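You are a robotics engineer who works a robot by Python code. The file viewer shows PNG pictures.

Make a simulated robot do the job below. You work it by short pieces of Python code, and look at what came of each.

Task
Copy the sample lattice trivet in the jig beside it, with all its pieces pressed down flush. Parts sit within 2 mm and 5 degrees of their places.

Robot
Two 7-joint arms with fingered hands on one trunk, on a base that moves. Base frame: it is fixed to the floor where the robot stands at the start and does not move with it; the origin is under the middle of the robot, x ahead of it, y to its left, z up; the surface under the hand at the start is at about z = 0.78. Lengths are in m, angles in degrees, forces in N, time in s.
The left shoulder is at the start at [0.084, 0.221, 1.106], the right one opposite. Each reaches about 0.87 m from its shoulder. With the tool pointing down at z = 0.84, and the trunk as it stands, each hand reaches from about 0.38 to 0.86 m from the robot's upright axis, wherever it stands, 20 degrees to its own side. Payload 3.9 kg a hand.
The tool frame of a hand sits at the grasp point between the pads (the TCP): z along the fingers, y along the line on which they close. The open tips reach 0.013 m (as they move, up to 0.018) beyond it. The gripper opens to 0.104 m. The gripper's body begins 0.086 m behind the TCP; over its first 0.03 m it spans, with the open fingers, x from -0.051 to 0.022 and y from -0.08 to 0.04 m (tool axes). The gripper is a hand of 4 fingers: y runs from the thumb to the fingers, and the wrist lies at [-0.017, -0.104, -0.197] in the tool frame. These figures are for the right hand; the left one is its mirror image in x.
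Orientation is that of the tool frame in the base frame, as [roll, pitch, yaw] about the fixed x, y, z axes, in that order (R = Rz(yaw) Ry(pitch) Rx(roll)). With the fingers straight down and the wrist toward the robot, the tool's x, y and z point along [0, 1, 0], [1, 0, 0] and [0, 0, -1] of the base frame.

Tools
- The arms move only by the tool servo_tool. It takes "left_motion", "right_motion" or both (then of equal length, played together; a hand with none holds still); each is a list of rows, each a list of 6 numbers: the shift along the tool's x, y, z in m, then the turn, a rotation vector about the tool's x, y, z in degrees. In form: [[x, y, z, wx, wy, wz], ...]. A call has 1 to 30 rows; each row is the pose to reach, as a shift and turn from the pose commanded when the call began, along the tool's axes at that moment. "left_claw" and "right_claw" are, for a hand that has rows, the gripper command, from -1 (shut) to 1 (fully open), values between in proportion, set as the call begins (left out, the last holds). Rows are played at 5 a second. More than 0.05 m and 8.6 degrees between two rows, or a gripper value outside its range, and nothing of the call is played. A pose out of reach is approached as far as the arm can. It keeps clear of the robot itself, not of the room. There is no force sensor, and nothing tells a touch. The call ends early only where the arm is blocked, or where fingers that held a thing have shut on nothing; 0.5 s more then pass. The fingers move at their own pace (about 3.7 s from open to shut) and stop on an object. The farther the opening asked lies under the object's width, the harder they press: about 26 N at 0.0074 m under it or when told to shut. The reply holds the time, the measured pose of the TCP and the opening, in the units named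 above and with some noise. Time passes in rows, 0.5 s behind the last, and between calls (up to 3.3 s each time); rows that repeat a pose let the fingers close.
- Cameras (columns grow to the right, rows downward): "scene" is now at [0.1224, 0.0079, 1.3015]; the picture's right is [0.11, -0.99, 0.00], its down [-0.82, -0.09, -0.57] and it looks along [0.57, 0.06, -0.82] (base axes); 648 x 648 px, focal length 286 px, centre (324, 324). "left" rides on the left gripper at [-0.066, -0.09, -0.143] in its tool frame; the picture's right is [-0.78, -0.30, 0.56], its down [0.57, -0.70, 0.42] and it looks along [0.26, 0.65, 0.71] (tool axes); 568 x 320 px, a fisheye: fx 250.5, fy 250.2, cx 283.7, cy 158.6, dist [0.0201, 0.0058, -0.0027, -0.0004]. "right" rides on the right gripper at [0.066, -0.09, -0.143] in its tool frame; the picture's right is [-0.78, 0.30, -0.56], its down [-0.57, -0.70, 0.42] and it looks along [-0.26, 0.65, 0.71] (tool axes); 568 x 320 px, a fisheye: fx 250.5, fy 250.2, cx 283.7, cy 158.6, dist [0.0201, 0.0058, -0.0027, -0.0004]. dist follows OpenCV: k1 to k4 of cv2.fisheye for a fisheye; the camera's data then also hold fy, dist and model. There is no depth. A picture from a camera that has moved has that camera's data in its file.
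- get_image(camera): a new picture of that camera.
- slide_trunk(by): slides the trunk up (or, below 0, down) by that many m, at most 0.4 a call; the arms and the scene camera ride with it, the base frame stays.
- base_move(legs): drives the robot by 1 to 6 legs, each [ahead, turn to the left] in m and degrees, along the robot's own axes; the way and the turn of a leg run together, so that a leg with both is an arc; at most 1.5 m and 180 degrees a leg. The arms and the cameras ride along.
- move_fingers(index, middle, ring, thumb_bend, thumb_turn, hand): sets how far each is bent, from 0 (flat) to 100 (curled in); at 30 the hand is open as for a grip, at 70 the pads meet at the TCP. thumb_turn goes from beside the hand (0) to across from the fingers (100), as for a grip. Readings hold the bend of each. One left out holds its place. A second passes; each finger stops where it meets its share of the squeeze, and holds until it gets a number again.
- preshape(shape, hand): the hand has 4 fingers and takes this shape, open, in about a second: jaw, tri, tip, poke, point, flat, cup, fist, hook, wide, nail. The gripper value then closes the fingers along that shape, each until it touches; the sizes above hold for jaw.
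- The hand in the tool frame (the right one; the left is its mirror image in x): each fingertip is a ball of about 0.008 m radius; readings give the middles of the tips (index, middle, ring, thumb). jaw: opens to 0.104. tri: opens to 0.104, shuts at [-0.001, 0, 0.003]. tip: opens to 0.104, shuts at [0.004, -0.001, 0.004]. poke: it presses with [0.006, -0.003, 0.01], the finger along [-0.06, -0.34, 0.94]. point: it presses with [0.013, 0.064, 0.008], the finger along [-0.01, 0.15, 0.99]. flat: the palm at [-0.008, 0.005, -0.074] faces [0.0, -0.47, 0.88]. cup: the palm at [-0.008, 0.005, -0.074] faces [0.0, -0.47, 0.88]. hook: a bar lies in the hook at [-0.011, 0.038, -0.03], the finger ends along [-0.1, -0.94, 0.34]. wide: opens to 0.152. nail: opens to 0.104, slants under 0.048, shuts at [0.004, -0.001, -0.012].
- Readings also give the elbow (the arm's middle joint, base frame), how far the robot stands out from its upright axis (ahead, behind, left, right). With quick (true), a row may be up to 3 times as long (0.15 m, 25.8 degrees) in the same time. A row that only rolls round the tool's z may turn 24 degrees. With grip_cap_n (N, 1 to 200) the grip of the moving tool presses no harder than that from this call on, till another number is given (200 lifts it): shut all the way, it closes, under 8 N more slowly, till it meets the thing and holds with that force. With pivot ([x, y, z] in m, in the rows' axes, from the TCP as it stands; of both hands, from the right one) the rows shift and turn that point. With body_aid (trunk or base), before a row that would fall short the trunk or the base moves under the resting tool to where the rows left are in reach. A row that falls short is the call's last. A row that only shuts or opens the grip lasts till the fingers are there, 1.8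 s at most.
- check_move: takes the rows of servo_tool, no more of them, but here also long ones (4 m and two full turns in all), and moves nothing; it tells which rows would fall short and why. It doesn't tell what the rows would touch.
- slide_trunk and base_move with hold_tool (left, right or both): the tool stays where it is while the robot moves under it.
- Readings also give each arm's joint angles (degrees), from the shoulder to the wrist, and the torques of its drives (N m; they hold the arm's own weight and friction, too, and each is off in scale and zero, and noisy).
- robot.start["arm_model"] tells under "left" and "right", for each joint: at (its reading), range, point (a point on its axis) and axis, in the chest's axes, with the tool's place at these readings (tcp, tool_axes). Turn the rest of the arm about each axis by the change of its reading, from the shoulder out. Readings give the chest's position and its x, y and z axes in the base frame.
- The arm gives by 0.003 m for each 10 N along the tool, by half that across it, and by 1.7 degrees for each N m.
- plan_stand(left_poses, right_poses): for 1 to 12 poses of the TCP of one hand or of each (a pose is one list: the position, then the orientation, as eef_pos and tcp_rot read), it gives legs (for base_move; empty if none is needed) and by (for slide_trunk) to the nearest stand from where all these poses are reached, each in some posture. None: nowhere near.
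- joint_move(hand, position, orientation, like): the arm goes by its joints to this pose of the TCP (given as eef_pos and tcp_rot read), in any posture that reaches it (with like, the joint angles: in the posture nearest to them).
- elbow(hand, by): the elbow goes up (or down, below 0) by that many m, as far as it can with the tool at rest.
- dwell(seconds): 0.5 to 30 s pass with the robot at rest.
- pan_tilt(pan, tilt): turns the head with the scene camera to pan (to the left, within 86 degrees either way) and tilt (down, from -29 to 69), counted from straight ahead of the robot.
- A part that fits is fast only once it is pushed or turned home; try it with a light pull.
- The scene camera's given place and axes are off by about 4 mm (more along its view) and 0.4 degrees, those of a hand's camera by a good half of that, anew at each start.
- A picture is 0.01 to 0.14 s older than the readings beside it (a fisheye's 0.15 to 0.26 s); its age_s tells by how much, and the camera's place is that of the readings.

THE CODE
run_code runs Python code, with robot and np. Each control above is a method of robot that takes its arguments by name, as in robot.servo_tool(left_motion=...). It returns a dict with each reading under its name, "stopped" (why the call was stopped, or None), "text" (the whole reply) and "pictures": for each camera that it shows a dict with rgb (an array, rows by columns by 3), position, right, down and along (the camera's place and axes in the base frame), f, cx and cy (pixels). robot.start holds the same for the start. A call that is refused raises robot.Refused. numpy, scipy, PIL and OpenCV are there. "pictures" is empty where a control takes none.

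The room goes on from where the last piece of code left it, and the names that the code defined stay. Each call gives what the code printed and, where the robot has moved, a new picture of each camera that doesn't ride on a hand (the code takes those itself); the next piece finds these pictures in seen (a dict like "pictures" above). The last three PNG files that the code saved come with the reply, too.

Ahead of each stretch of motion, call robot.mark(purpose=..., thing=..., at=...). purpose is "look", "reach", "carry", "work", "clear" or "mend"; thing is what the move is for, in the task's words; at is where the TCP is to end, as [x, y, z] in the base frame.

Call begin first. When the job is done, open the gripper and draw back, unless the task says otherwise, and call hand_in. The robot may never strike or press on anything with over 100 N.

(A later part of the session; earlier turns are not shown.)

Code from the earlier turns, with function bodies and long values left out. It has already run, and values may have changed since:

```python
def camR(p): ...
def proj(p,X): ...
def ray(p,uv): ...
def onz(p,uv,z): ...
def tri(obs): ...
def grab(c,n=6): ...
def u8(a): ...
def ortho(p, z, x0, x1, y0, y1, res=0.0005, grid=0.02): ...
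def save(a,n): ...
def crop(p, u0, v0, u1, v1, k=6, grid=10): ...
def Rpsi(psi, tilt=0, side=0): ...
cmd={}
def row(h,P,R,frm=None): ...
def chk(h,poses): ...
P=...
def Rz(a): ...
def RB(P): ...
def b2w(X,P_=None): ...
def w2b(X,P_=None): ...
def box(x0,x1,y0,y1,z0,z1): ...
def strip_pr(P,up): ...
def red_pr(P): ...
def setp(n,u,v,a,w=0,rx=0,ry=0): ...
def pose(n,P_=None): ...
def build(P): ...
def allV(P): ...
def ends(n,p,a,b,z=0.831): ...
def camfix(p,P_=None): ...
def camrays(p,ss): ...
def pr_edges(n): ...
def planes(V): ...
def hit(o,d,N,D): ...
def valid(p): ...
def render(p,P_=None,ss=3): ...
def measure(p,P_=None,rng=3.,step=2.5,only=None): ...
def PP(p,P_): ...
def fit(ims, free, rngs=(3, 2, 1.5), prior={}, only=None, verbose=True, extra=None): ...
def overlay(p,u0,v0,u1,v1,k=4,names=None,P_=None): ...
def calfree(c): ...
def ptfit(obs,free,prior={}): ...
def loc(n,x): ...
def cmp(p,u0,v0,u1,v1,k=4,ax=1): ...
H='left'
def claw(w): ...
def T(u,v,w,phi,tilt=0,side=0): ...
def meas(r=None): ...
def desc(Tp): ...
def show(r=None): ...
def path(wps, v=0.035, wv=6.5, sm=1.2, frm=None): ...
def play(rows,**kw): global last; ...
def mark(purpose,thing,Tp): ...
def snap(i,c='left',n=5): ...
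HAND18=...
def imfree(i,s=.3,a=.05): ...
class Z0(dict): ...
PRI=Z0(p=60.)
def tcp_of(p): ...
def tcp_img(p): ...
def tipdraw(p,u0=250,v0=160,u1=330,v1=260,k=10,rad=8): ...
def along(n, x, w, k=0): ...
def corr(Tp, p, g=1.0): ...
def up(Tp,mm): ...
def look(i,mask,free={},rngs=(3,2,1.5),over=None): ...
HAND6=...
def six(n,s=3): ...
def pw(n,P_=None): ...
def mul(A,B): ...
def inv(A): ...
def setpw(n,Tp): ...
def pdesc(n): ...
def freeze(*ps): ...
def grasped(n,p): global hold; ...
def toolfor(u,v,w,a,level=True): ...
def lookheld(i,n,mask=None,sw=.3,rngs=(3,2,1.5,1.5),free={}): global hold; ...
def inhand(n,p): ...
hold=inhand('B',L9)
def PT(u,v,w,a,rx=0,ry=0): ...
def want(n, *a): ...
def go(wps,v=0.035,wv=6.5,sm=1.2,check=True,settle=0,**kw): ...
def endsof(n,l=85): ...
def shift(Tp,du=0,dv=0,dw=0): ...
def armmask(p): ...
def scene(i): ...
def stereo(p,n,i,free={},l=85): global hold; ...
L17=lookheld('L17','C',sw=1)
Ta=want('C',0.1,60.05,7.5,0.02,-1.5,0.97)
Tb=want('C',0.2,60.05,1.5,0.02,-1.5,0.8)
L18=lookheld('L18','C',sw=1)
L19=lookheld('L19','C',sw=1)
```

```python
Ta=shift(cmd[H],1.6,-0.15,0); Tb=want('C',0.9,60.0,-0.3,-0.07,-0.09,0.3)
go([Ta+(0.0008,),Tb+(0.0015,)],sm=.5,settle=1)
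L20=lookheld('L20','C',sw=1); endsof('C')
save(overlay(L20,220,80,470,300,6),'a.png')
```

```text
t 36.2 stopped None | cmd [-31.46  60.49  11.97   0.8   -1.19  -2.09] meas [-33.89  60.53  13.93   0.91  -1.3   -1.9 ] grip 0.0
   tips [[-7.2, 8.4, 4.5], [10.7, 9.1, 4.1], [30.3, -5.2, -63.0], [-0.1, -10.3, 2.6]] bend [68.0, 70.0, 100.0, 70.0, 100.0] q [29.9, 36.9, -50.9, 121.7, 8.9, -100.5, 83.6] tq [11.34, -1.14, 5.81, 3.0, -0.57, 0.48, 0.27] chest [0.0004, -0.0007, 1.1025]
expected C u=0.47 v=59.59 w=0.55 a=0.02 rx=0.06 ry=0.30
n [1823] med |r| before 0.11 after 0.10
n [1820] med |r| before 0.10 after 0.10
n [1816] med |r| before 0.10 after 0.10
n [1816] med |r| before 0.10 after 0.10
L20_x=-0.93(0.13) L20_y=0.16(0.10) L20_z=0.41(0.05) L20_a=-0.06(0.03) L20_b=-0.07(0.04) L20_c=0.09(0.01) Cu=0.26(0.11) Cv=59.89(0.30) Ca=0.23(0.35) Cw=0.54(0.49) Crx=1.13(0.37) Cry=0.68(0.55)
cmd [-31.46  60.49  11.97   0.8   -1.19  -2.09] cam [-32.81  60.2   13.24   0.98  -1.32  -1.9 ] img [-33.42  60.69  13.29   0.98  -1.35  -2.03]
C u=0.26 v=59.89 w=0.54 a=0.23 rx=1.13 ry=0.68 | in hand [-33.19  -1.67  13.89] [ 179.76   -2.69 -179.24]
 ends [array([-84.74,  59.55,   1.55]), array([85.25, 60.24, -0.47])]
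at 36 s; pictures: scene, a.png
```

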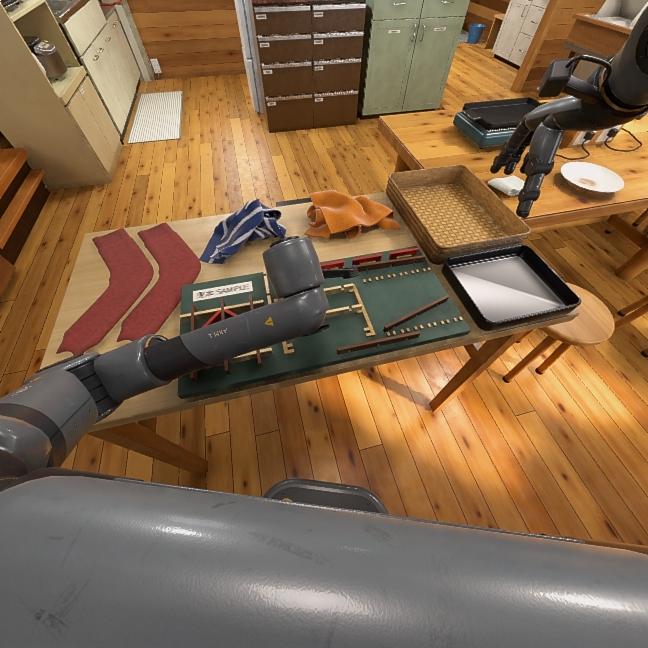

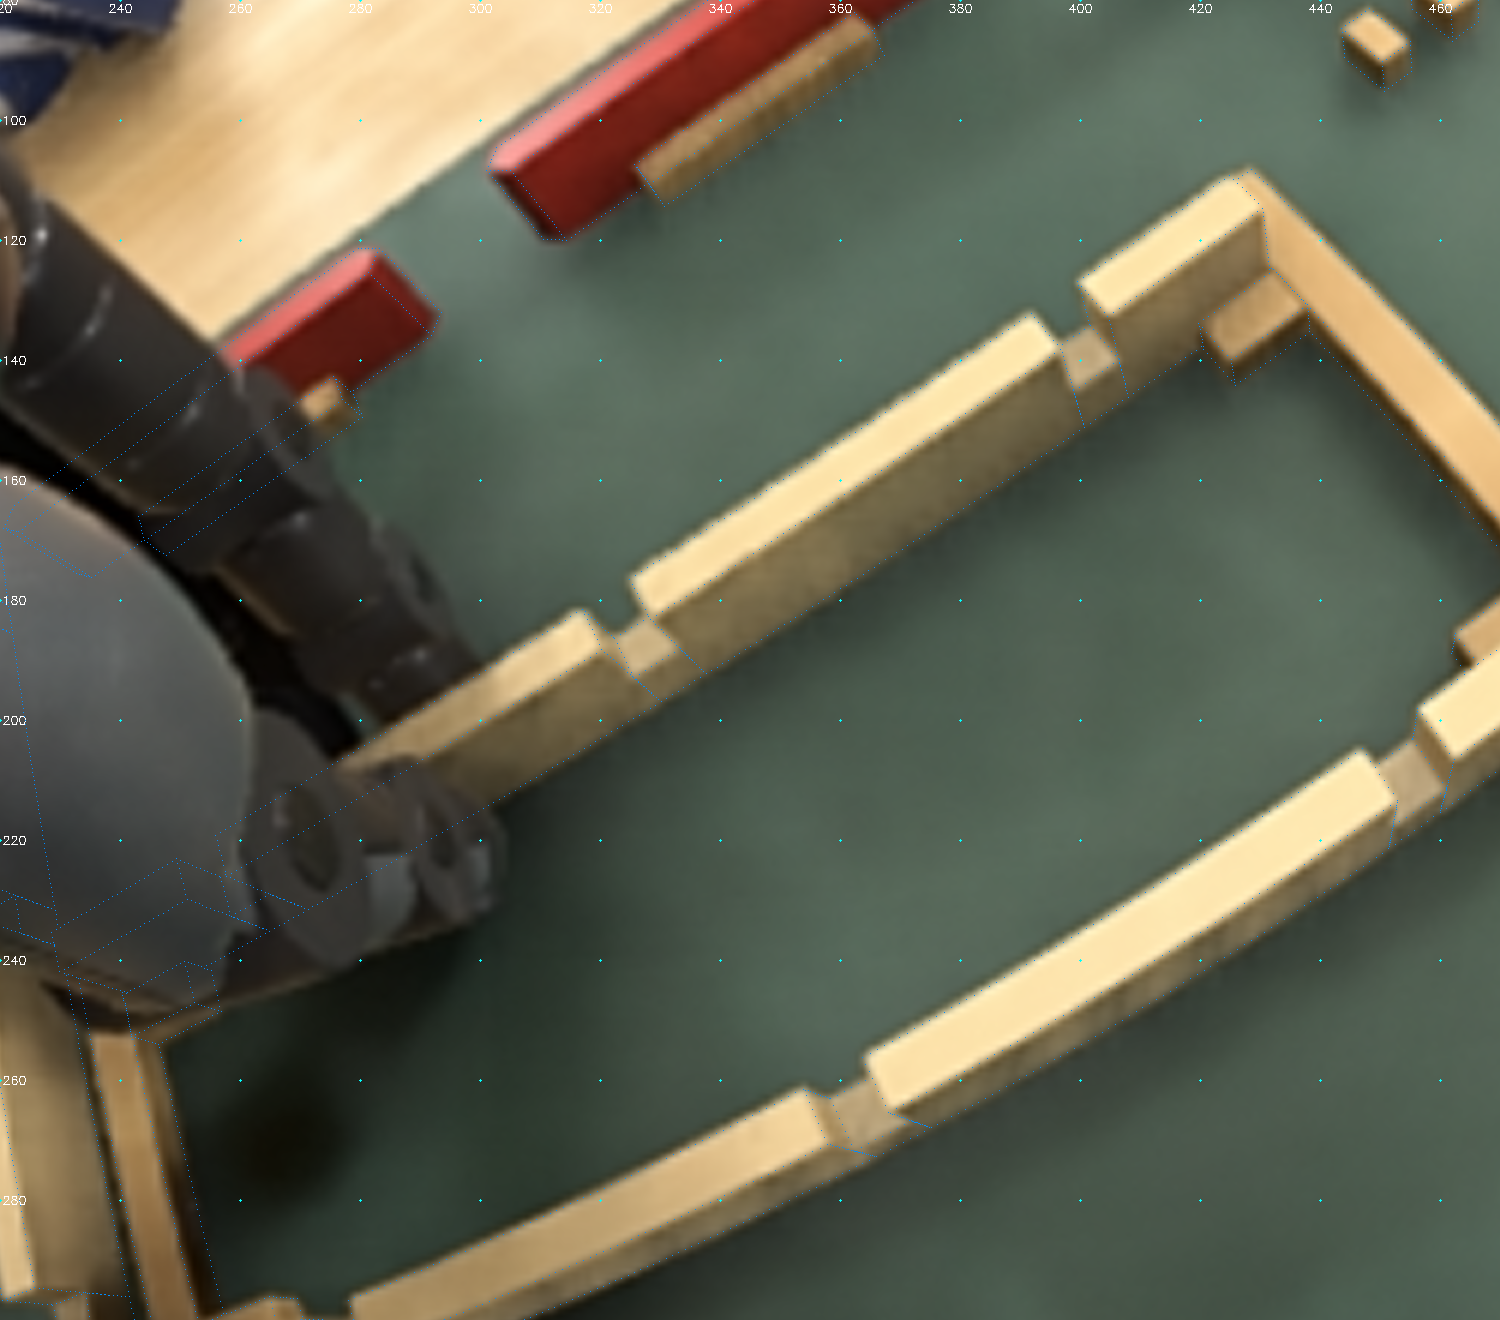

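```python
gA=along('A',-17.5,12.8,-1); print(gA)
Tc=shift(T(*gA),-0.3,0.5,-0.5)
c0=cmd[H]
mark('clear','second light strip',up(c0,30))
play([[0,0,0,0,0,0]],left_claw=claw(18))
mark('reach','third light strip',Tc)
go([up(c0,32)+(0.015,),up(Tc,36),up(Tc,22)+(0.01,),up(Tc,2)+(0.009,),Tc+(0.002,)],settle=1)
setp('C',0.3,60,0)
L21=look('L21',HAND18,{n+k:1 for n in 'ABC' for k in 'uva'})
print(along('A',-17.5,12.8,-1))
save(overlay(L21,140,60,470,320,4),'a.png')
```

```text
(np.float64(-101.92243210890437), np.float64(92.70090843896558), 12.8, -90.71064177616455)
t 37.7 stopped None | cmd [-31.46  60.49  11.97   0.8   -1.19  -2.09] meas [-30.99  61.15  12.73   0.91  -1.3   -2.  ] grip 0.0201
   tips [[-8.9, 17.2, 4.0], [11.2, 17.5, 4.2], [29.7, -7.1, -55.4], [0.3, -19.5, 3.3]] bend [63.0, 63.0, 95.0, 61.0, 100.0] q [29.9, 36.9, -51.0, 121.7, 9.0, -100.5, 83.6] tq [12.03, -1.12, 5.93, 3.36, -0.91, 0.26, 0.25] chest [0.0004, -0.001, 1.1024]
t 43.1 stopped None | cmd [-102.22   93.2    12.3   -90.71    0.      0.  ] meas [-102.97   93.34   13.63  -90.53    0.2    -0.2 ] grip 0.0197
   tips [[-8.9, 17.2, 4.0], [11.2, 17.5, 4.2], [30.6, -6.8, -53.7], [-0.2, -17.8, 2.7]] bend [63.0, 63.0, 95.0, 62.0, 100.0] q [28.8, 62.4, -31.7, 114.5, 85.2, -64.3, -27.8] tq [13.33, 5.2, 8.14, 1.19, -0.39, 0.8, 0.22] chest [0.0005, -0.0009, 1.1021]
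n [2114] med |r| before 1.16 after 0.11
n [2617] med |r| before 0.10 after 0.09
n [2606] med |r| before 0.09 after 0.09
L21_x=-1.03(0.08) L21_y=0.09(0.10) L21_z=1.30(0.06) L21_a=-0.03(0.02) L21_b=0.03(0.03) L21_c=-0.04(0.03) Au=-102.10(0.14) Av=75.24(0.11) Aa=89.17(0.15) Bu=0.46(0.18) Bv=-0.02(0.07) Ba=180.11(0.07) Cu=0.50(0.20) Cv=60.01(0.08) Ca=-0.13(0.07)
cmd [-102.22   93.2    12.3   -90.71    0.      0.  ] cam [-104.5    91.06   13.3   -90.58    0.2    -0.19] img [-103.3    92.29   12.98  -90.61    0.17   -0.16]
(np.float64(-101.8456890520535), np.float64(92.7337675687547), 12.8, -90.83262850912853)
at 43 s; pictures: scene, a.png
```

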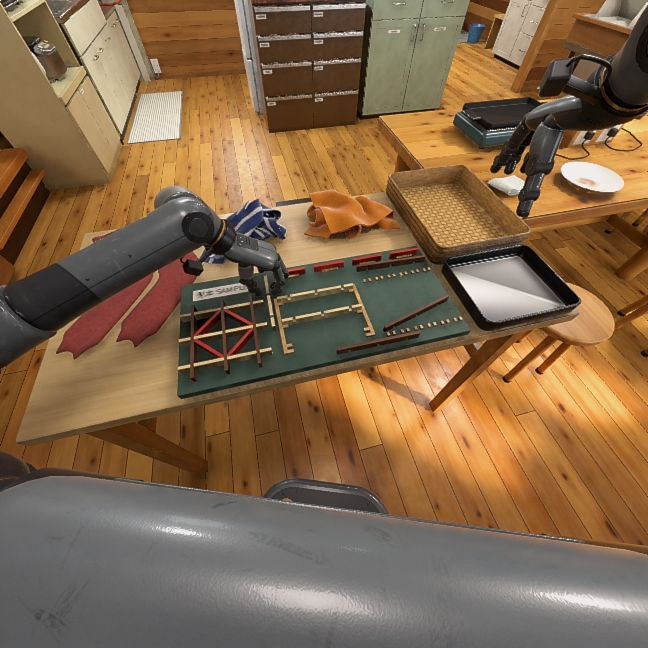

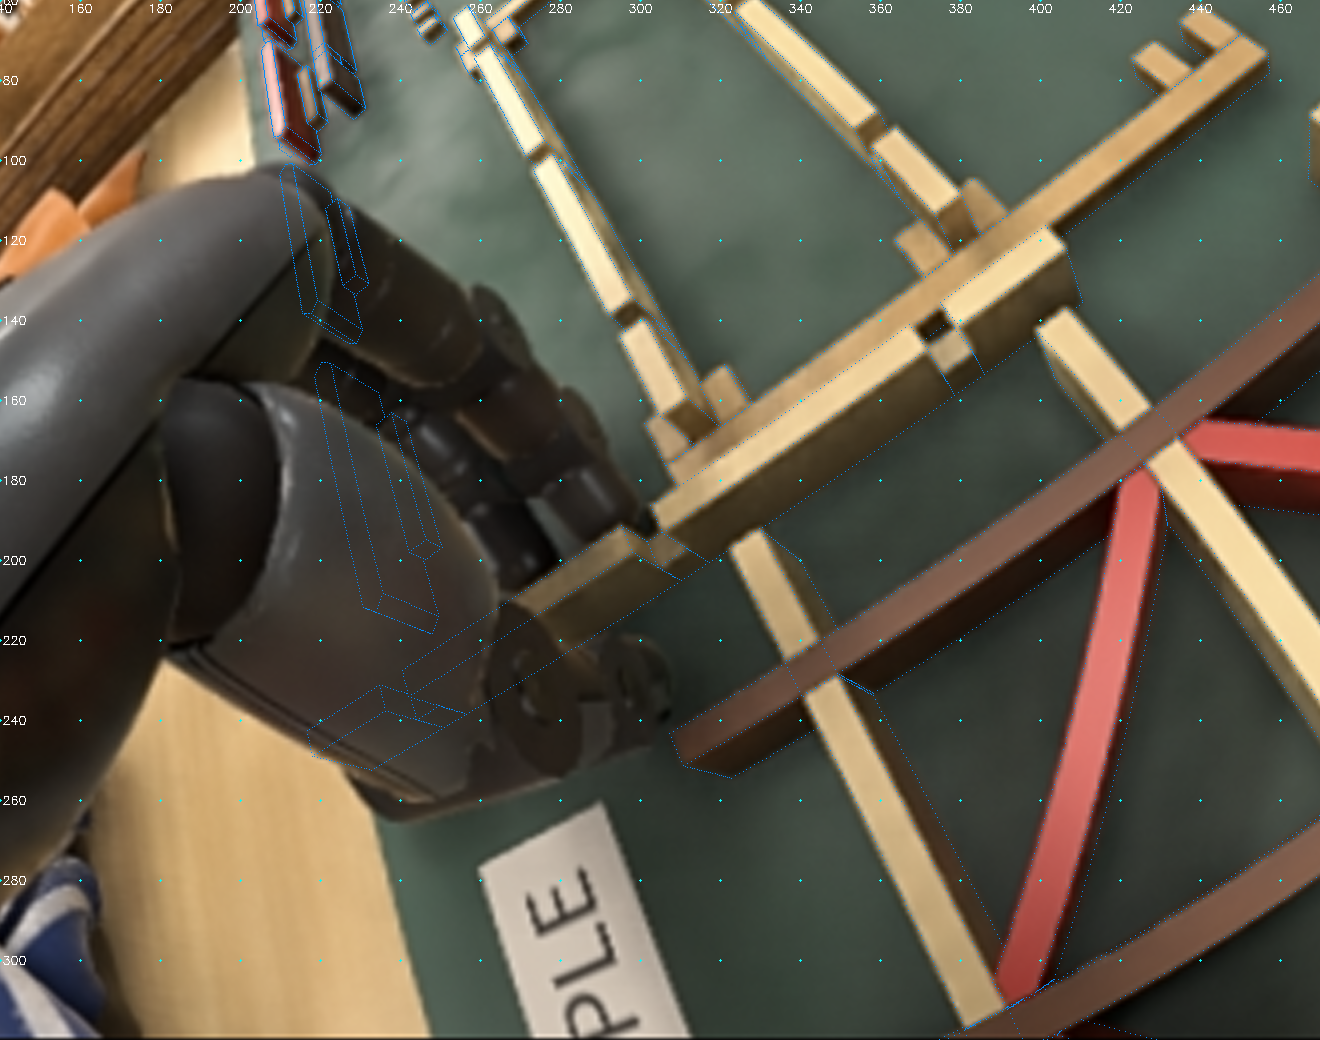

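```python
freeze(L21)
def pinch(Tp,cap=5,n=5):
    r_=row(H,*Tp); play([r_]*n,left_claw=-1,grip_cap_n=cap)
pinch(shift(cmd[H],1.9,0.9,-0.3))
L22=look('L22',HAND6,{'Au':2,'Av':2,'Aa':3,'Arx':2}); grasped('A',L22)
save(overlay(L22,140,60,470,320,4),'a.png')
assert abs(P['Arx'])<5 and abs(hold[0][1])<3
Th=shift(mul(PT(-1.5,-60,13,180,0,-1.5),inv(hold)),0.7,0,0); print(desc(Th))
mark('carry','third light strip',toolfor(0.4,-60,0,180))
c0=cmd[H]
go([up(c0,14)+(0.007,),up(c0,36)+(0.015,),up(Th,20),up(Th,3)+(0.009,),Th+(0.002,)],settle=1)
L23=lookheld('L23','A',sw=1); endsof('A')
save(overlay(L23,140,60,470,320,4),'b.png')
```

```text
t 44.5 stopped None | cmd [-100.32   94.1    12.    -90.71    0.      0.  ] meas [-101.71   95.     12.53  -90.53    0.2    -0.2 ] grip 0.003
   tips [[-7.2, 6.2, 3.7], [11.3, 7.4, 4.3], [29.9, -7.2, -56.4], [0.4, -12.4, 2.0]] bend [70.0, 70.0, 97.0, 67.0, 100.0] q [29.2, 62.0, -32.0, 114.1, 85.0, -64.4, -27.7] tq [12.86, 6.36, 7.8, 1.79, -0.29, 0.59, 0.24] chest [0.0005, -0.0009, 1.1021]
n [2321] med |r| before 0.42 after 0.10
n [2469] med |r| before 0.09 after 0.09
n [2444] med |r| before 0.09 after 0.09
L22_x=-0.71(0.07) L22_y=-0.36(0.10) L22_z=0.15(0.05) L22_a=-0.07(0.02) L22_b=-0.12(0.03) L22_c=-0.02(0.03) Au=-100.31(0.42) Av=75.54(0.53) Aa=88.19(0.52) Arx=-0.06(1.97)
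cmd [-100.32   94.1    12.    -90.71    0.      0.  ] cam [-101.98   93.52   11.46  -90.49    0.18   -0.08] img [-101.35   93.52   11.76  -90.59    0.2    -0.16]
A u=-100.17 v=75.39 w=0.00 a=87.97 rx=-0.19 ry=0.00 | in hand [-18.08   1.41  11.81] [179.61   0.17   1.43]
[-18.56 -61.78  25.24   1.44   0.36   1.34]
t 49.9 stopped None | cmd [-18.56 -61.78  25.24   1.44   0.36   1.34] meas [-18.17 -60.58  25.63   1.68   0.5    1.6 ] grip 0.0019
   tips [[-7.2, 6.2, 3.7], [10.7, 6.3, 4.7], [30.2, -4.7, -62.9], [0.4, -12.4, 2.0]] bend [70.0, 70.0, 100.0, 67.0, 100.0] q [52.0, 42.7, -76.7, 137.2, 26.9, -113.8, 115.3] tq [10.9, -1.12, 6.46, 2.16, -0.94, -0.4, 0.25] chest [-0.0003, 0.0002, 1.1002]
expected A u=-1.76 v=-59.62 w=12.95 a=179.75 rx=0.19 ry=-1.70
n [1810] med |r| before 0.11 after 0.11
n [1797] med |r| before 0.11 after 0.11
n [1785] med |r| before 0.11 after 0.11
n [1786] med |r| before 0.11 after 0.11
L23_x=-1.56(0.18) L23_y=1.74(0.09) L23_z=0.23(0.06) L23_a=-0.34(0.02) L23_b=-0.23(0.04) L23_c=-0.25(0.01) Au=-0.89(0.35) Av=-60.04(0.75) Aa=179.11(0.90) Aw=12.97(0.84) Arx=0.24(1.46) Ary=-1.71(0.88)
cmd [-18.56 -61.78  25.24   1.44   0.36   1.34] cam [-18.19 -61.36  25.26   1.68   0.6    1.65] img [-19.48 -61.29  25.25   1.21   0.54   1.55]
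A u=-0.89 v=-60.04 w=12.97 a=179.11 rx=0.24 ry=-1.71 | in hand [-18.93   0.98  11.77] [179.64   0.18   2.08]
 ends [array([ 84.06, -61.37,  10.44]), array([-85.84, -58.72,  15.5 ])]
at 50 s; pictures: scene, a.png, b.png
```

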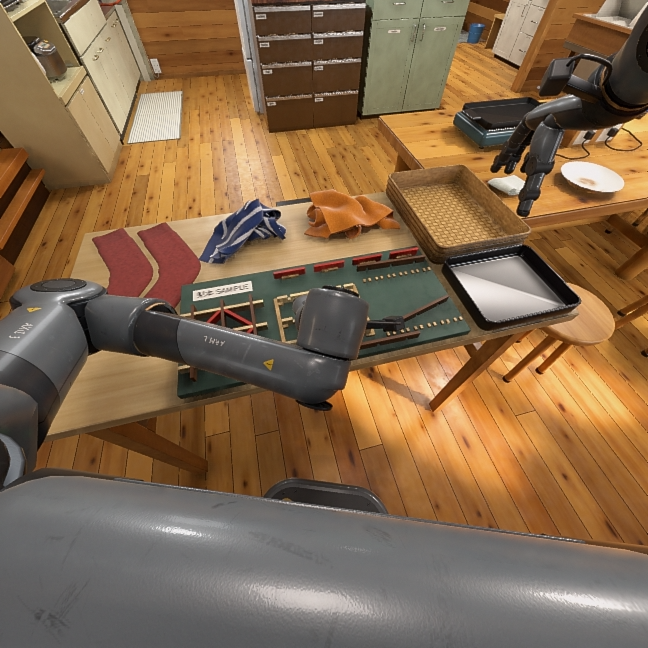

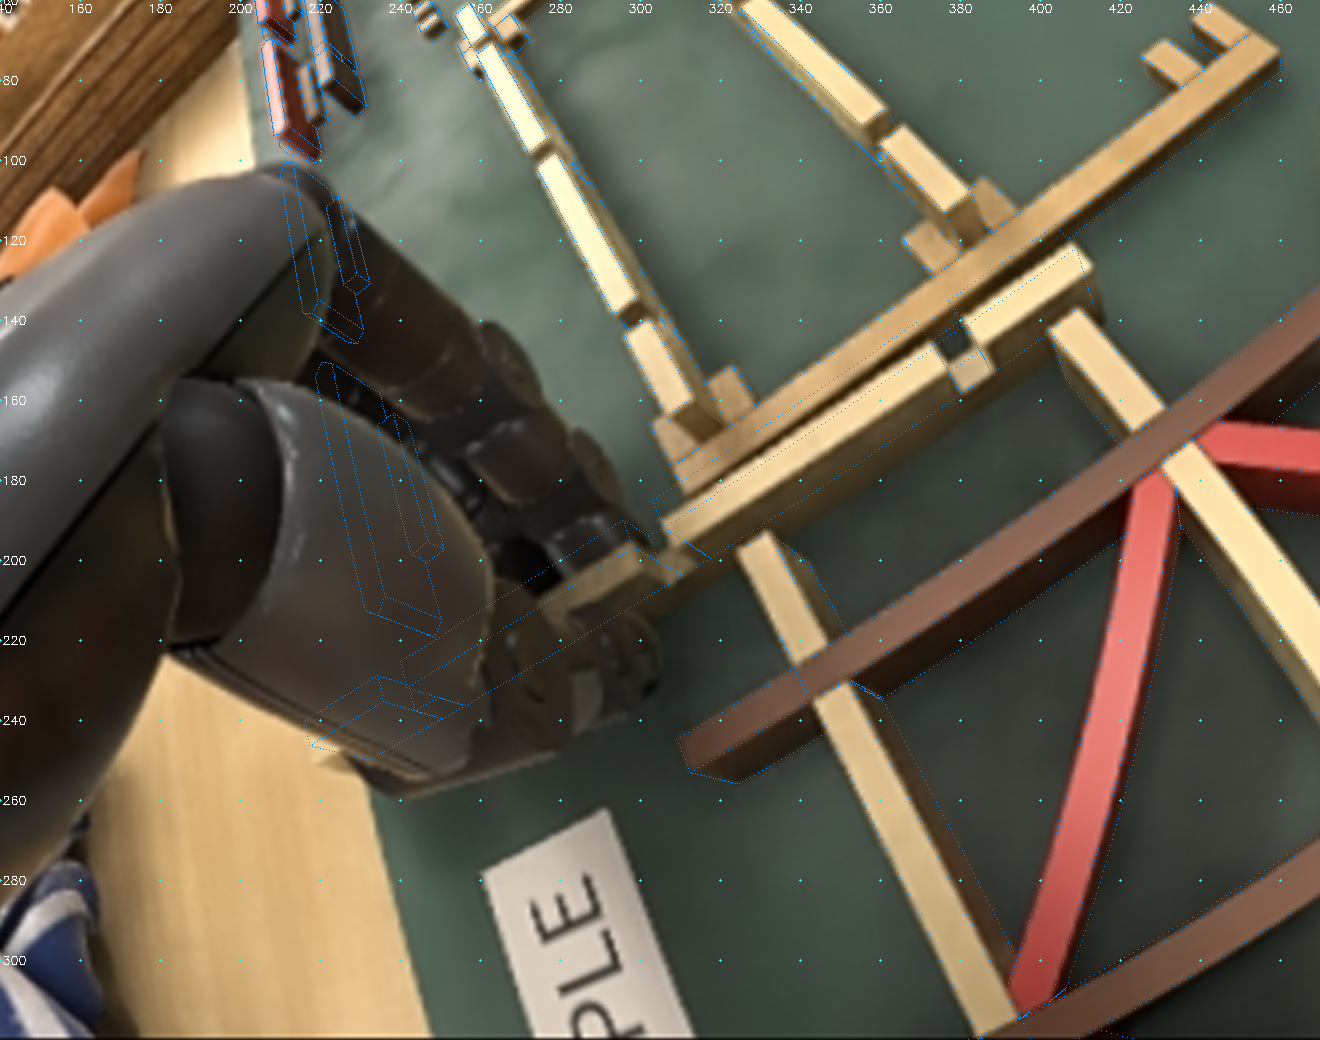

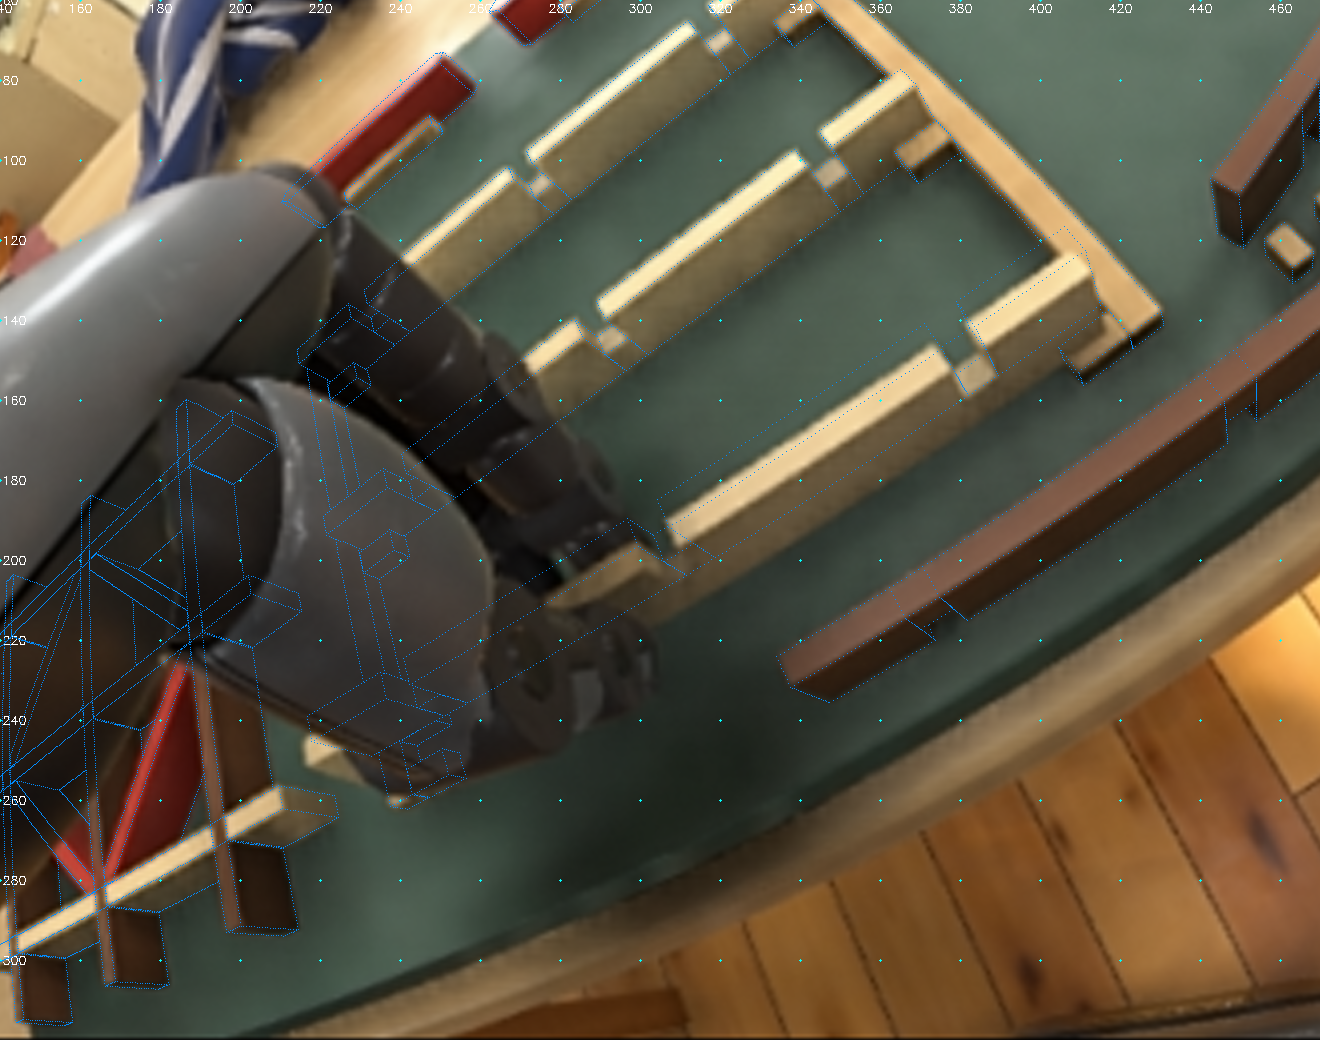

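```python
def midy(p):
    t=np.array(p['rd']['left_fingertips']); return ((t[0,1]+t[1,1])/2+t[3,1])/2
def ninl(p,n):
    m=measure(p,PP(p,P),1.5); k=(m['nm']==n); return int((np.abs(m['sh'][k])<.5).sum()),round(float(np.median(np.abs(m['sh'][k]))),2) if k.any() else None
def grasped(n,p,pre):
    # pre: piece pose before the pinch
    global hold
    p.pop('over',None); setp(n,*pre); Tt=tcp_img(p); h=mul(inv(Tt),pw(n)); h[0][1]=midy(p)-0.0004; setpw(n,mul(Tt,h)); P[n+'w']=0;P[n+'ry']=0
    fit([p],{**imfree(p['id'],1.5,.2),n+'u':2,n+'v':2,n+'a':3,n+'rx':3},rngs=(3,2.5,2,1.5,1.5),prior=PRI,verbose=False)
    hold=inhand(n,p); print('inliers',ninl(p,n)); freeze(p)
grasped('A',L22,(-102.1,75.24,89.17))
L23.pop('over'); setpw('A',mul(tcp_img(L23),hold)); print('exp',pdesc('A'))
fit([L23],{**imfree('L23',1.5,.2),**six('A',1.5),'Aw':.7,'Ary':.7},rngs=(2,1.5,1.5,1.5),prior=PRI)
hold=inhand('A',L23); endsof('A'); print(ninl(L23,'A')); freeze(L23)
save(overlay(L22,140,60,470,320,4),'a.png');save(overlay(L23,200,90,450,280,6),'b.png')
```

```text
A u=-104.78 v=75.60 w=0.00 a=87.89 rx=0.06 ry=0.00 | in hand [-17.92  -3.2   11.8 ] [179.86   0.18   1.52]
inliers (138, 0.07)
exp A u=-1.82 v=-64.24 w=13.00 a=179.67 rx=0.45 ry=-1.71
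n [1937] med |r| before 0.12 after 0.11
n [1949] med |r| before 0.11 after 0.11
n [1950] med |r| before 0.11 after 0.11
n [1950] med |r| before 0.11 after 0.11
L23_x=-1.57(0.18) L23_y=1.74(0.09) L23_z=0.23(0.06) L23_a=-0.34(0.02) L23_b=-0.23(0.04) L23_c=-0.25(0.01) Au=-1.95(0.15) Av=-65.29(0.35) Aa=179.73(0.33) Aw=12.55(0.58) Arx=3.76(0.51) Ary=-2.32(0.54)
A u=-1.95 v=-65.29 w=12.55 a=179.73 rx=3.76 ry=-2.32 | in hand [-17.78  -4.24  12.27] [-176.82    0.79    1.46]
 ends [array([ 82.97, -65.69,   9.11]), array([-86.88, -64.88,  15.99])]
(165, 0.1)
at 50 s; pictures: a.png, b.png
```

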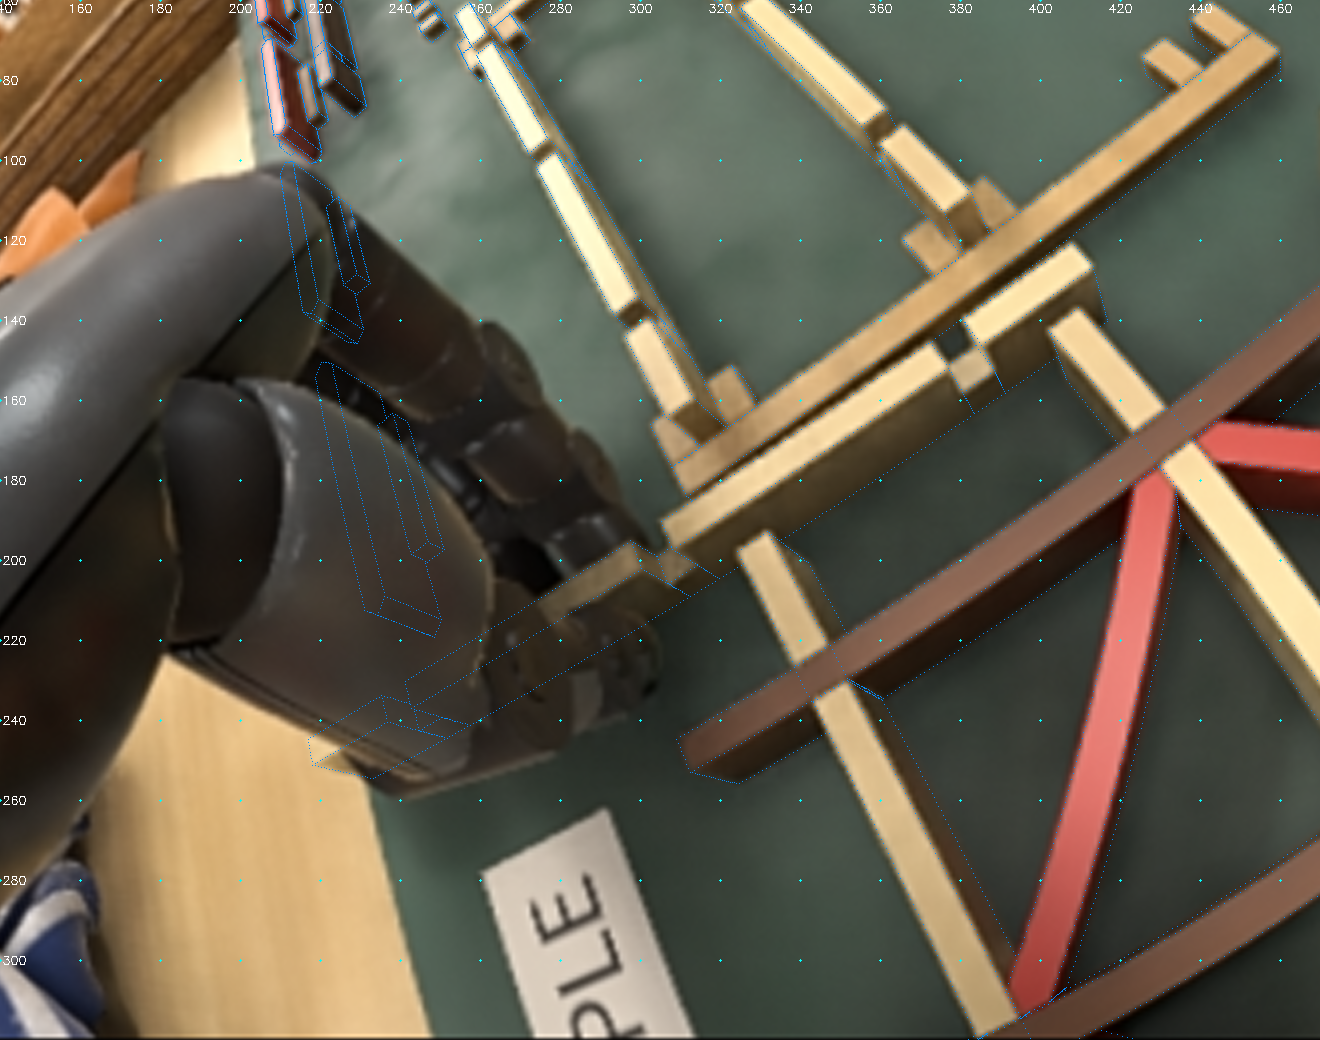

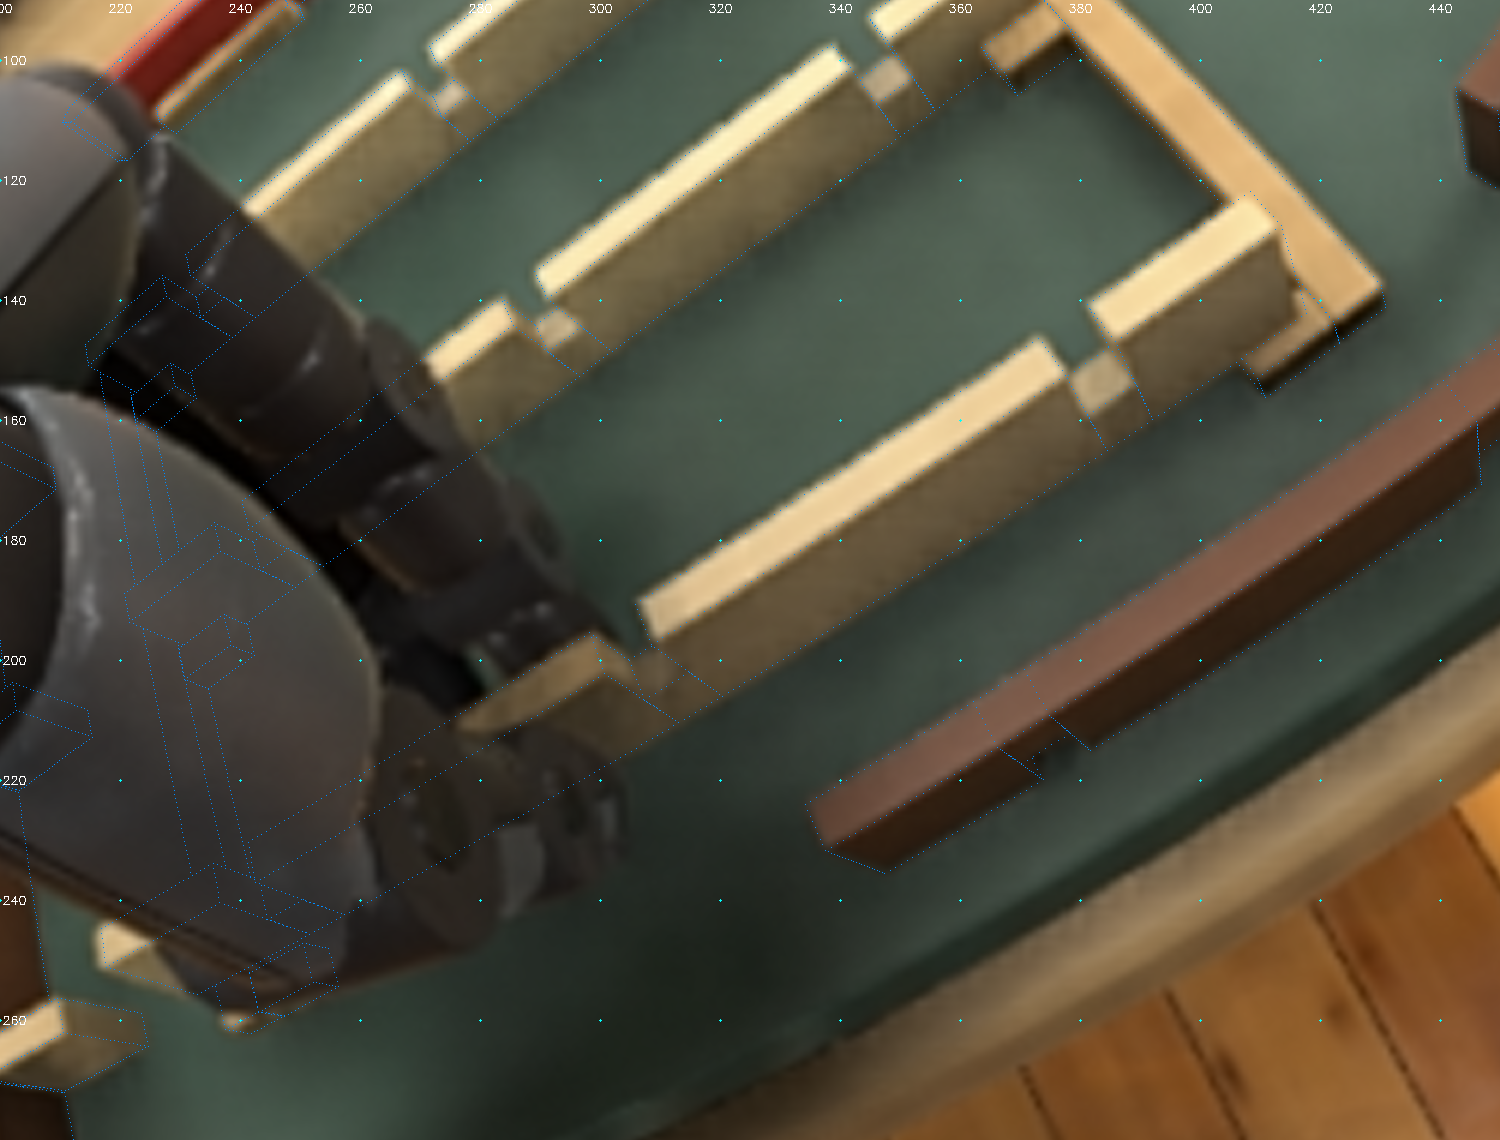

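```python
Ta=want('A',-1.5,-60.1,11.4,179.75,1.6,-2.2)
go([Ta+(0.002,)],sm=.8,settle=2)
L24=lookheld('L24','A',sw=.7); endsof('A'); print(ninl(L24,'A'))
save(overlay(L24,200,90,450,280,6),'b.png')
```

```text
t 51.4 stopped None | cmd [-18.13 -57.06  24.18   1.39  -1.8    1.16] meas [-18.37 -57.41  24.83   1.63  -1.5    1.4 ] grip 0.0022
   tips [[-7.2, 6.2, 3.7], [10.7, 6.3, 4.7], [30.2, -4.7, -62.9], [0.4, -12.4, 2.0]] bend [70.0, 70.0, 100.0, 67.0, 100.0] q [52.5, 42.5, -78.2, 136.7, 24.6, -114.0, 115.6] tq [11.47, -1.15, 6.5, 1.93, -0.96, -0.4, 0.24] chest [-0.0003, 0.0003, 1.1002]
expected A u=-1.21 v=-60.29 w=11.91 a=-179.73 rx=1.66 ry=-2.26
n [2000] med |r| before 0.13 after 0.12
n [1997] med |r| before 0.12 after 0.12
n [1991] med |r| before 0.12 after 0.12
n [1991] med |r| before 0.12 after 0.12
L24_x=0.03(0.18) L24_y=-0.02(0.09) L24_z=0.69(0.06) L24_a=0.01(0.02) L24_b=-0.01(0.04) L24_c=0.03(0.01) Au=-1.18(0.13) Av=-60.35(0.35) Aa=-179.71(0.33) Aw=11.69(0.53) Arx=2.30(0.47) Ary=-2.59(0.49)
cmd [-18.13 -57.06  24.18   1.39  -1.8    1.16] cam [-18.63 -57.33  25.25   1.64  -1.55   1.46] img [-18.79 -56.91  24.73   1.66  -1.55   1.44]
A u=-1.18 v=-60.35 w=11.69 a=-179.71 rx=2.30 ry=-2.59 | in hand [-17.82  -4.3   12.49] [-176.19    1.11    1.44]
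 ends [array([ 83.73, -59.92,   7.85]), array([-86.09, -60.78,  15.52])]
(178, 0.07)
at 51 s; pictures: scene, b.png
```

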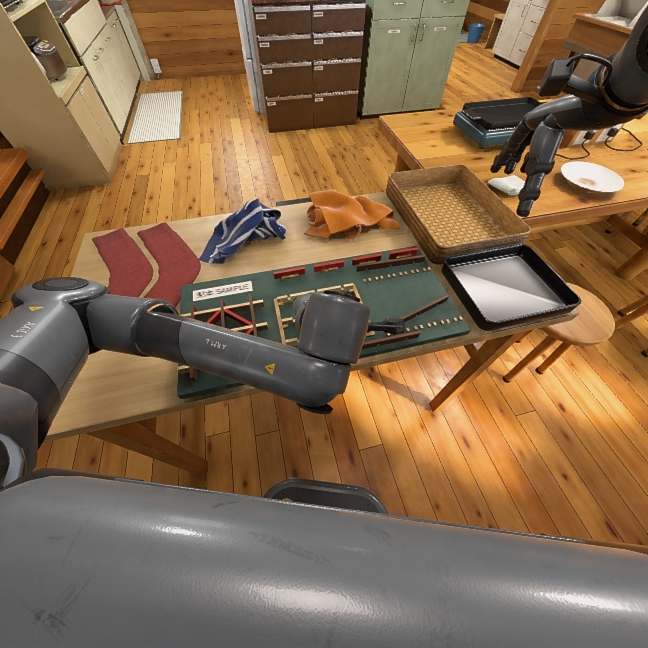

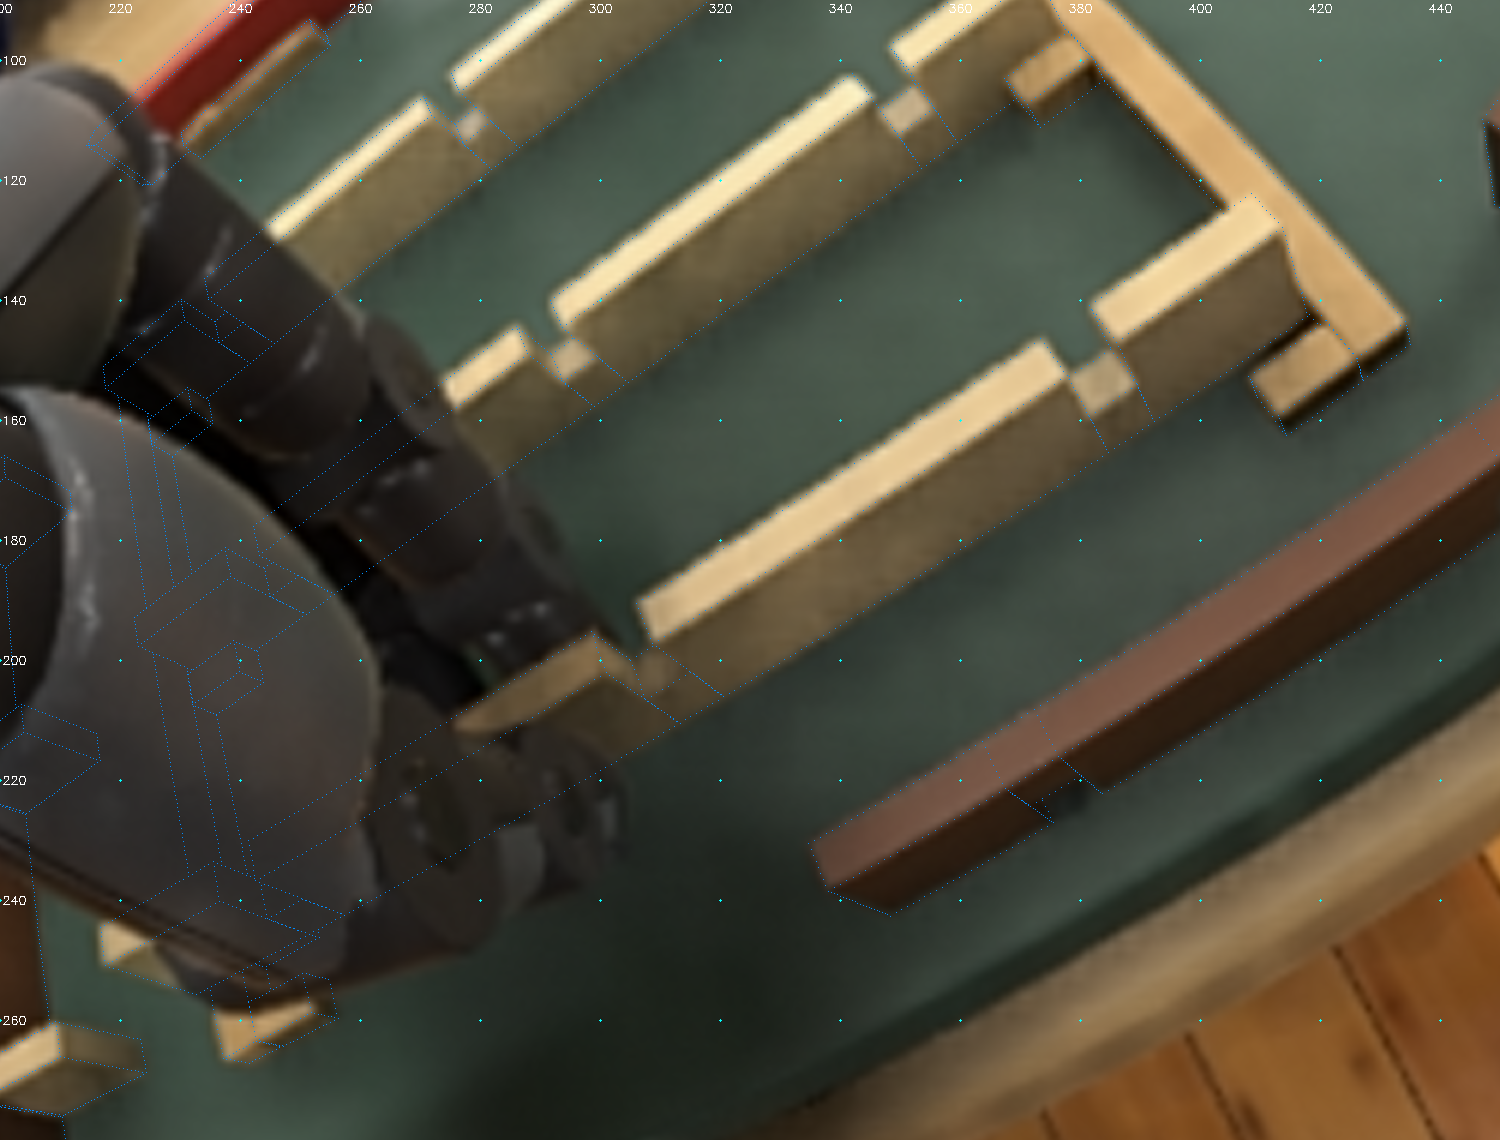

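```python
Ta=want('A',-1.0,-60.3,7.5,180.15,2.3,-2.59); Tb=want('A',0.7,-60.2,4.6,180.1,2.0,-2.2)
go([Ta+(0.002,),Tb+(0.0015,)],sm=.7,settle=1)
L25=lookheld('L25','A',sw=.7); endsof('A'); print(ninl(L25,'A'))
save(overlay(L25,200,90,450,280,6),'b.png')
```

```text
t 52.9 stopped None | cmd [-16.32 -56.92  16.99   1.2   -2.09   0.77] meas [-15.96 -57.24  18.33   1.44  -1.8    1.  ] grip 0.0023
   tips [[-7.2, 6.2, 3.7], [10.7, 6.3, 4.7], [30.2, -4.7, -62.9], [0.4, -12.4, 2.0]] bend [70.0, 70.0, 100.0, 67.0, 100.0] q [52.1, 42.4, -79.3, 136.2, 23.1, -112.8, 115.9] tq [11.51, -1.66, 6.48, 2.62, -1.08, 0.2, 0.33] chest [-0.0005, 0.0006, 1.1002]
expected A u=0.64 v=-61.02 w=5.29 a=-179.97 rx=2.08 ry=-2.05
n [1920] med |r| before 0.13 after 0.11
n [1950] med |r| before 0.11 after 0.11
n [1947] med |r| before 0.11 after 0.11
n [1946] med |r| before 0.11 after 0.11
L25_x=-1.19(0.18) L25_y=0.32(0.09) L25_z=1.27(0.06) L25_a=0.01(0.02) L25_b=-0.10(0.04) L25_c=0.13(0.01) Au=0.36(0.13) Av=-61.06(0.34) Aa=-179.42(0.34) Aw=5.95(0.48) Arx=2.29(0.54) Ary=-1.18(0.49)
cmd [-16.32 -56.92  16.99   1.2   -2.09   0.77] cam [-15.9  -58.33  18.75   1.36  -1.79   1.05] img [-17.08 -57.54  18.19   1.41  -1.76   0.9 ]
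A u=0.36 v=-61.06 w=5.95 a=-179.42 rx=2.29 ry=-1.18 | in hand [-17.53  -4.32  11.83] [-175.97    0.25    0.87]
 ends [array([ 85.33, -60.21,   4.21]), array([-84.62, -61.92,   7.7 ])]
(174, 0.09)
at 53 s; pictures: scene, b.png
```

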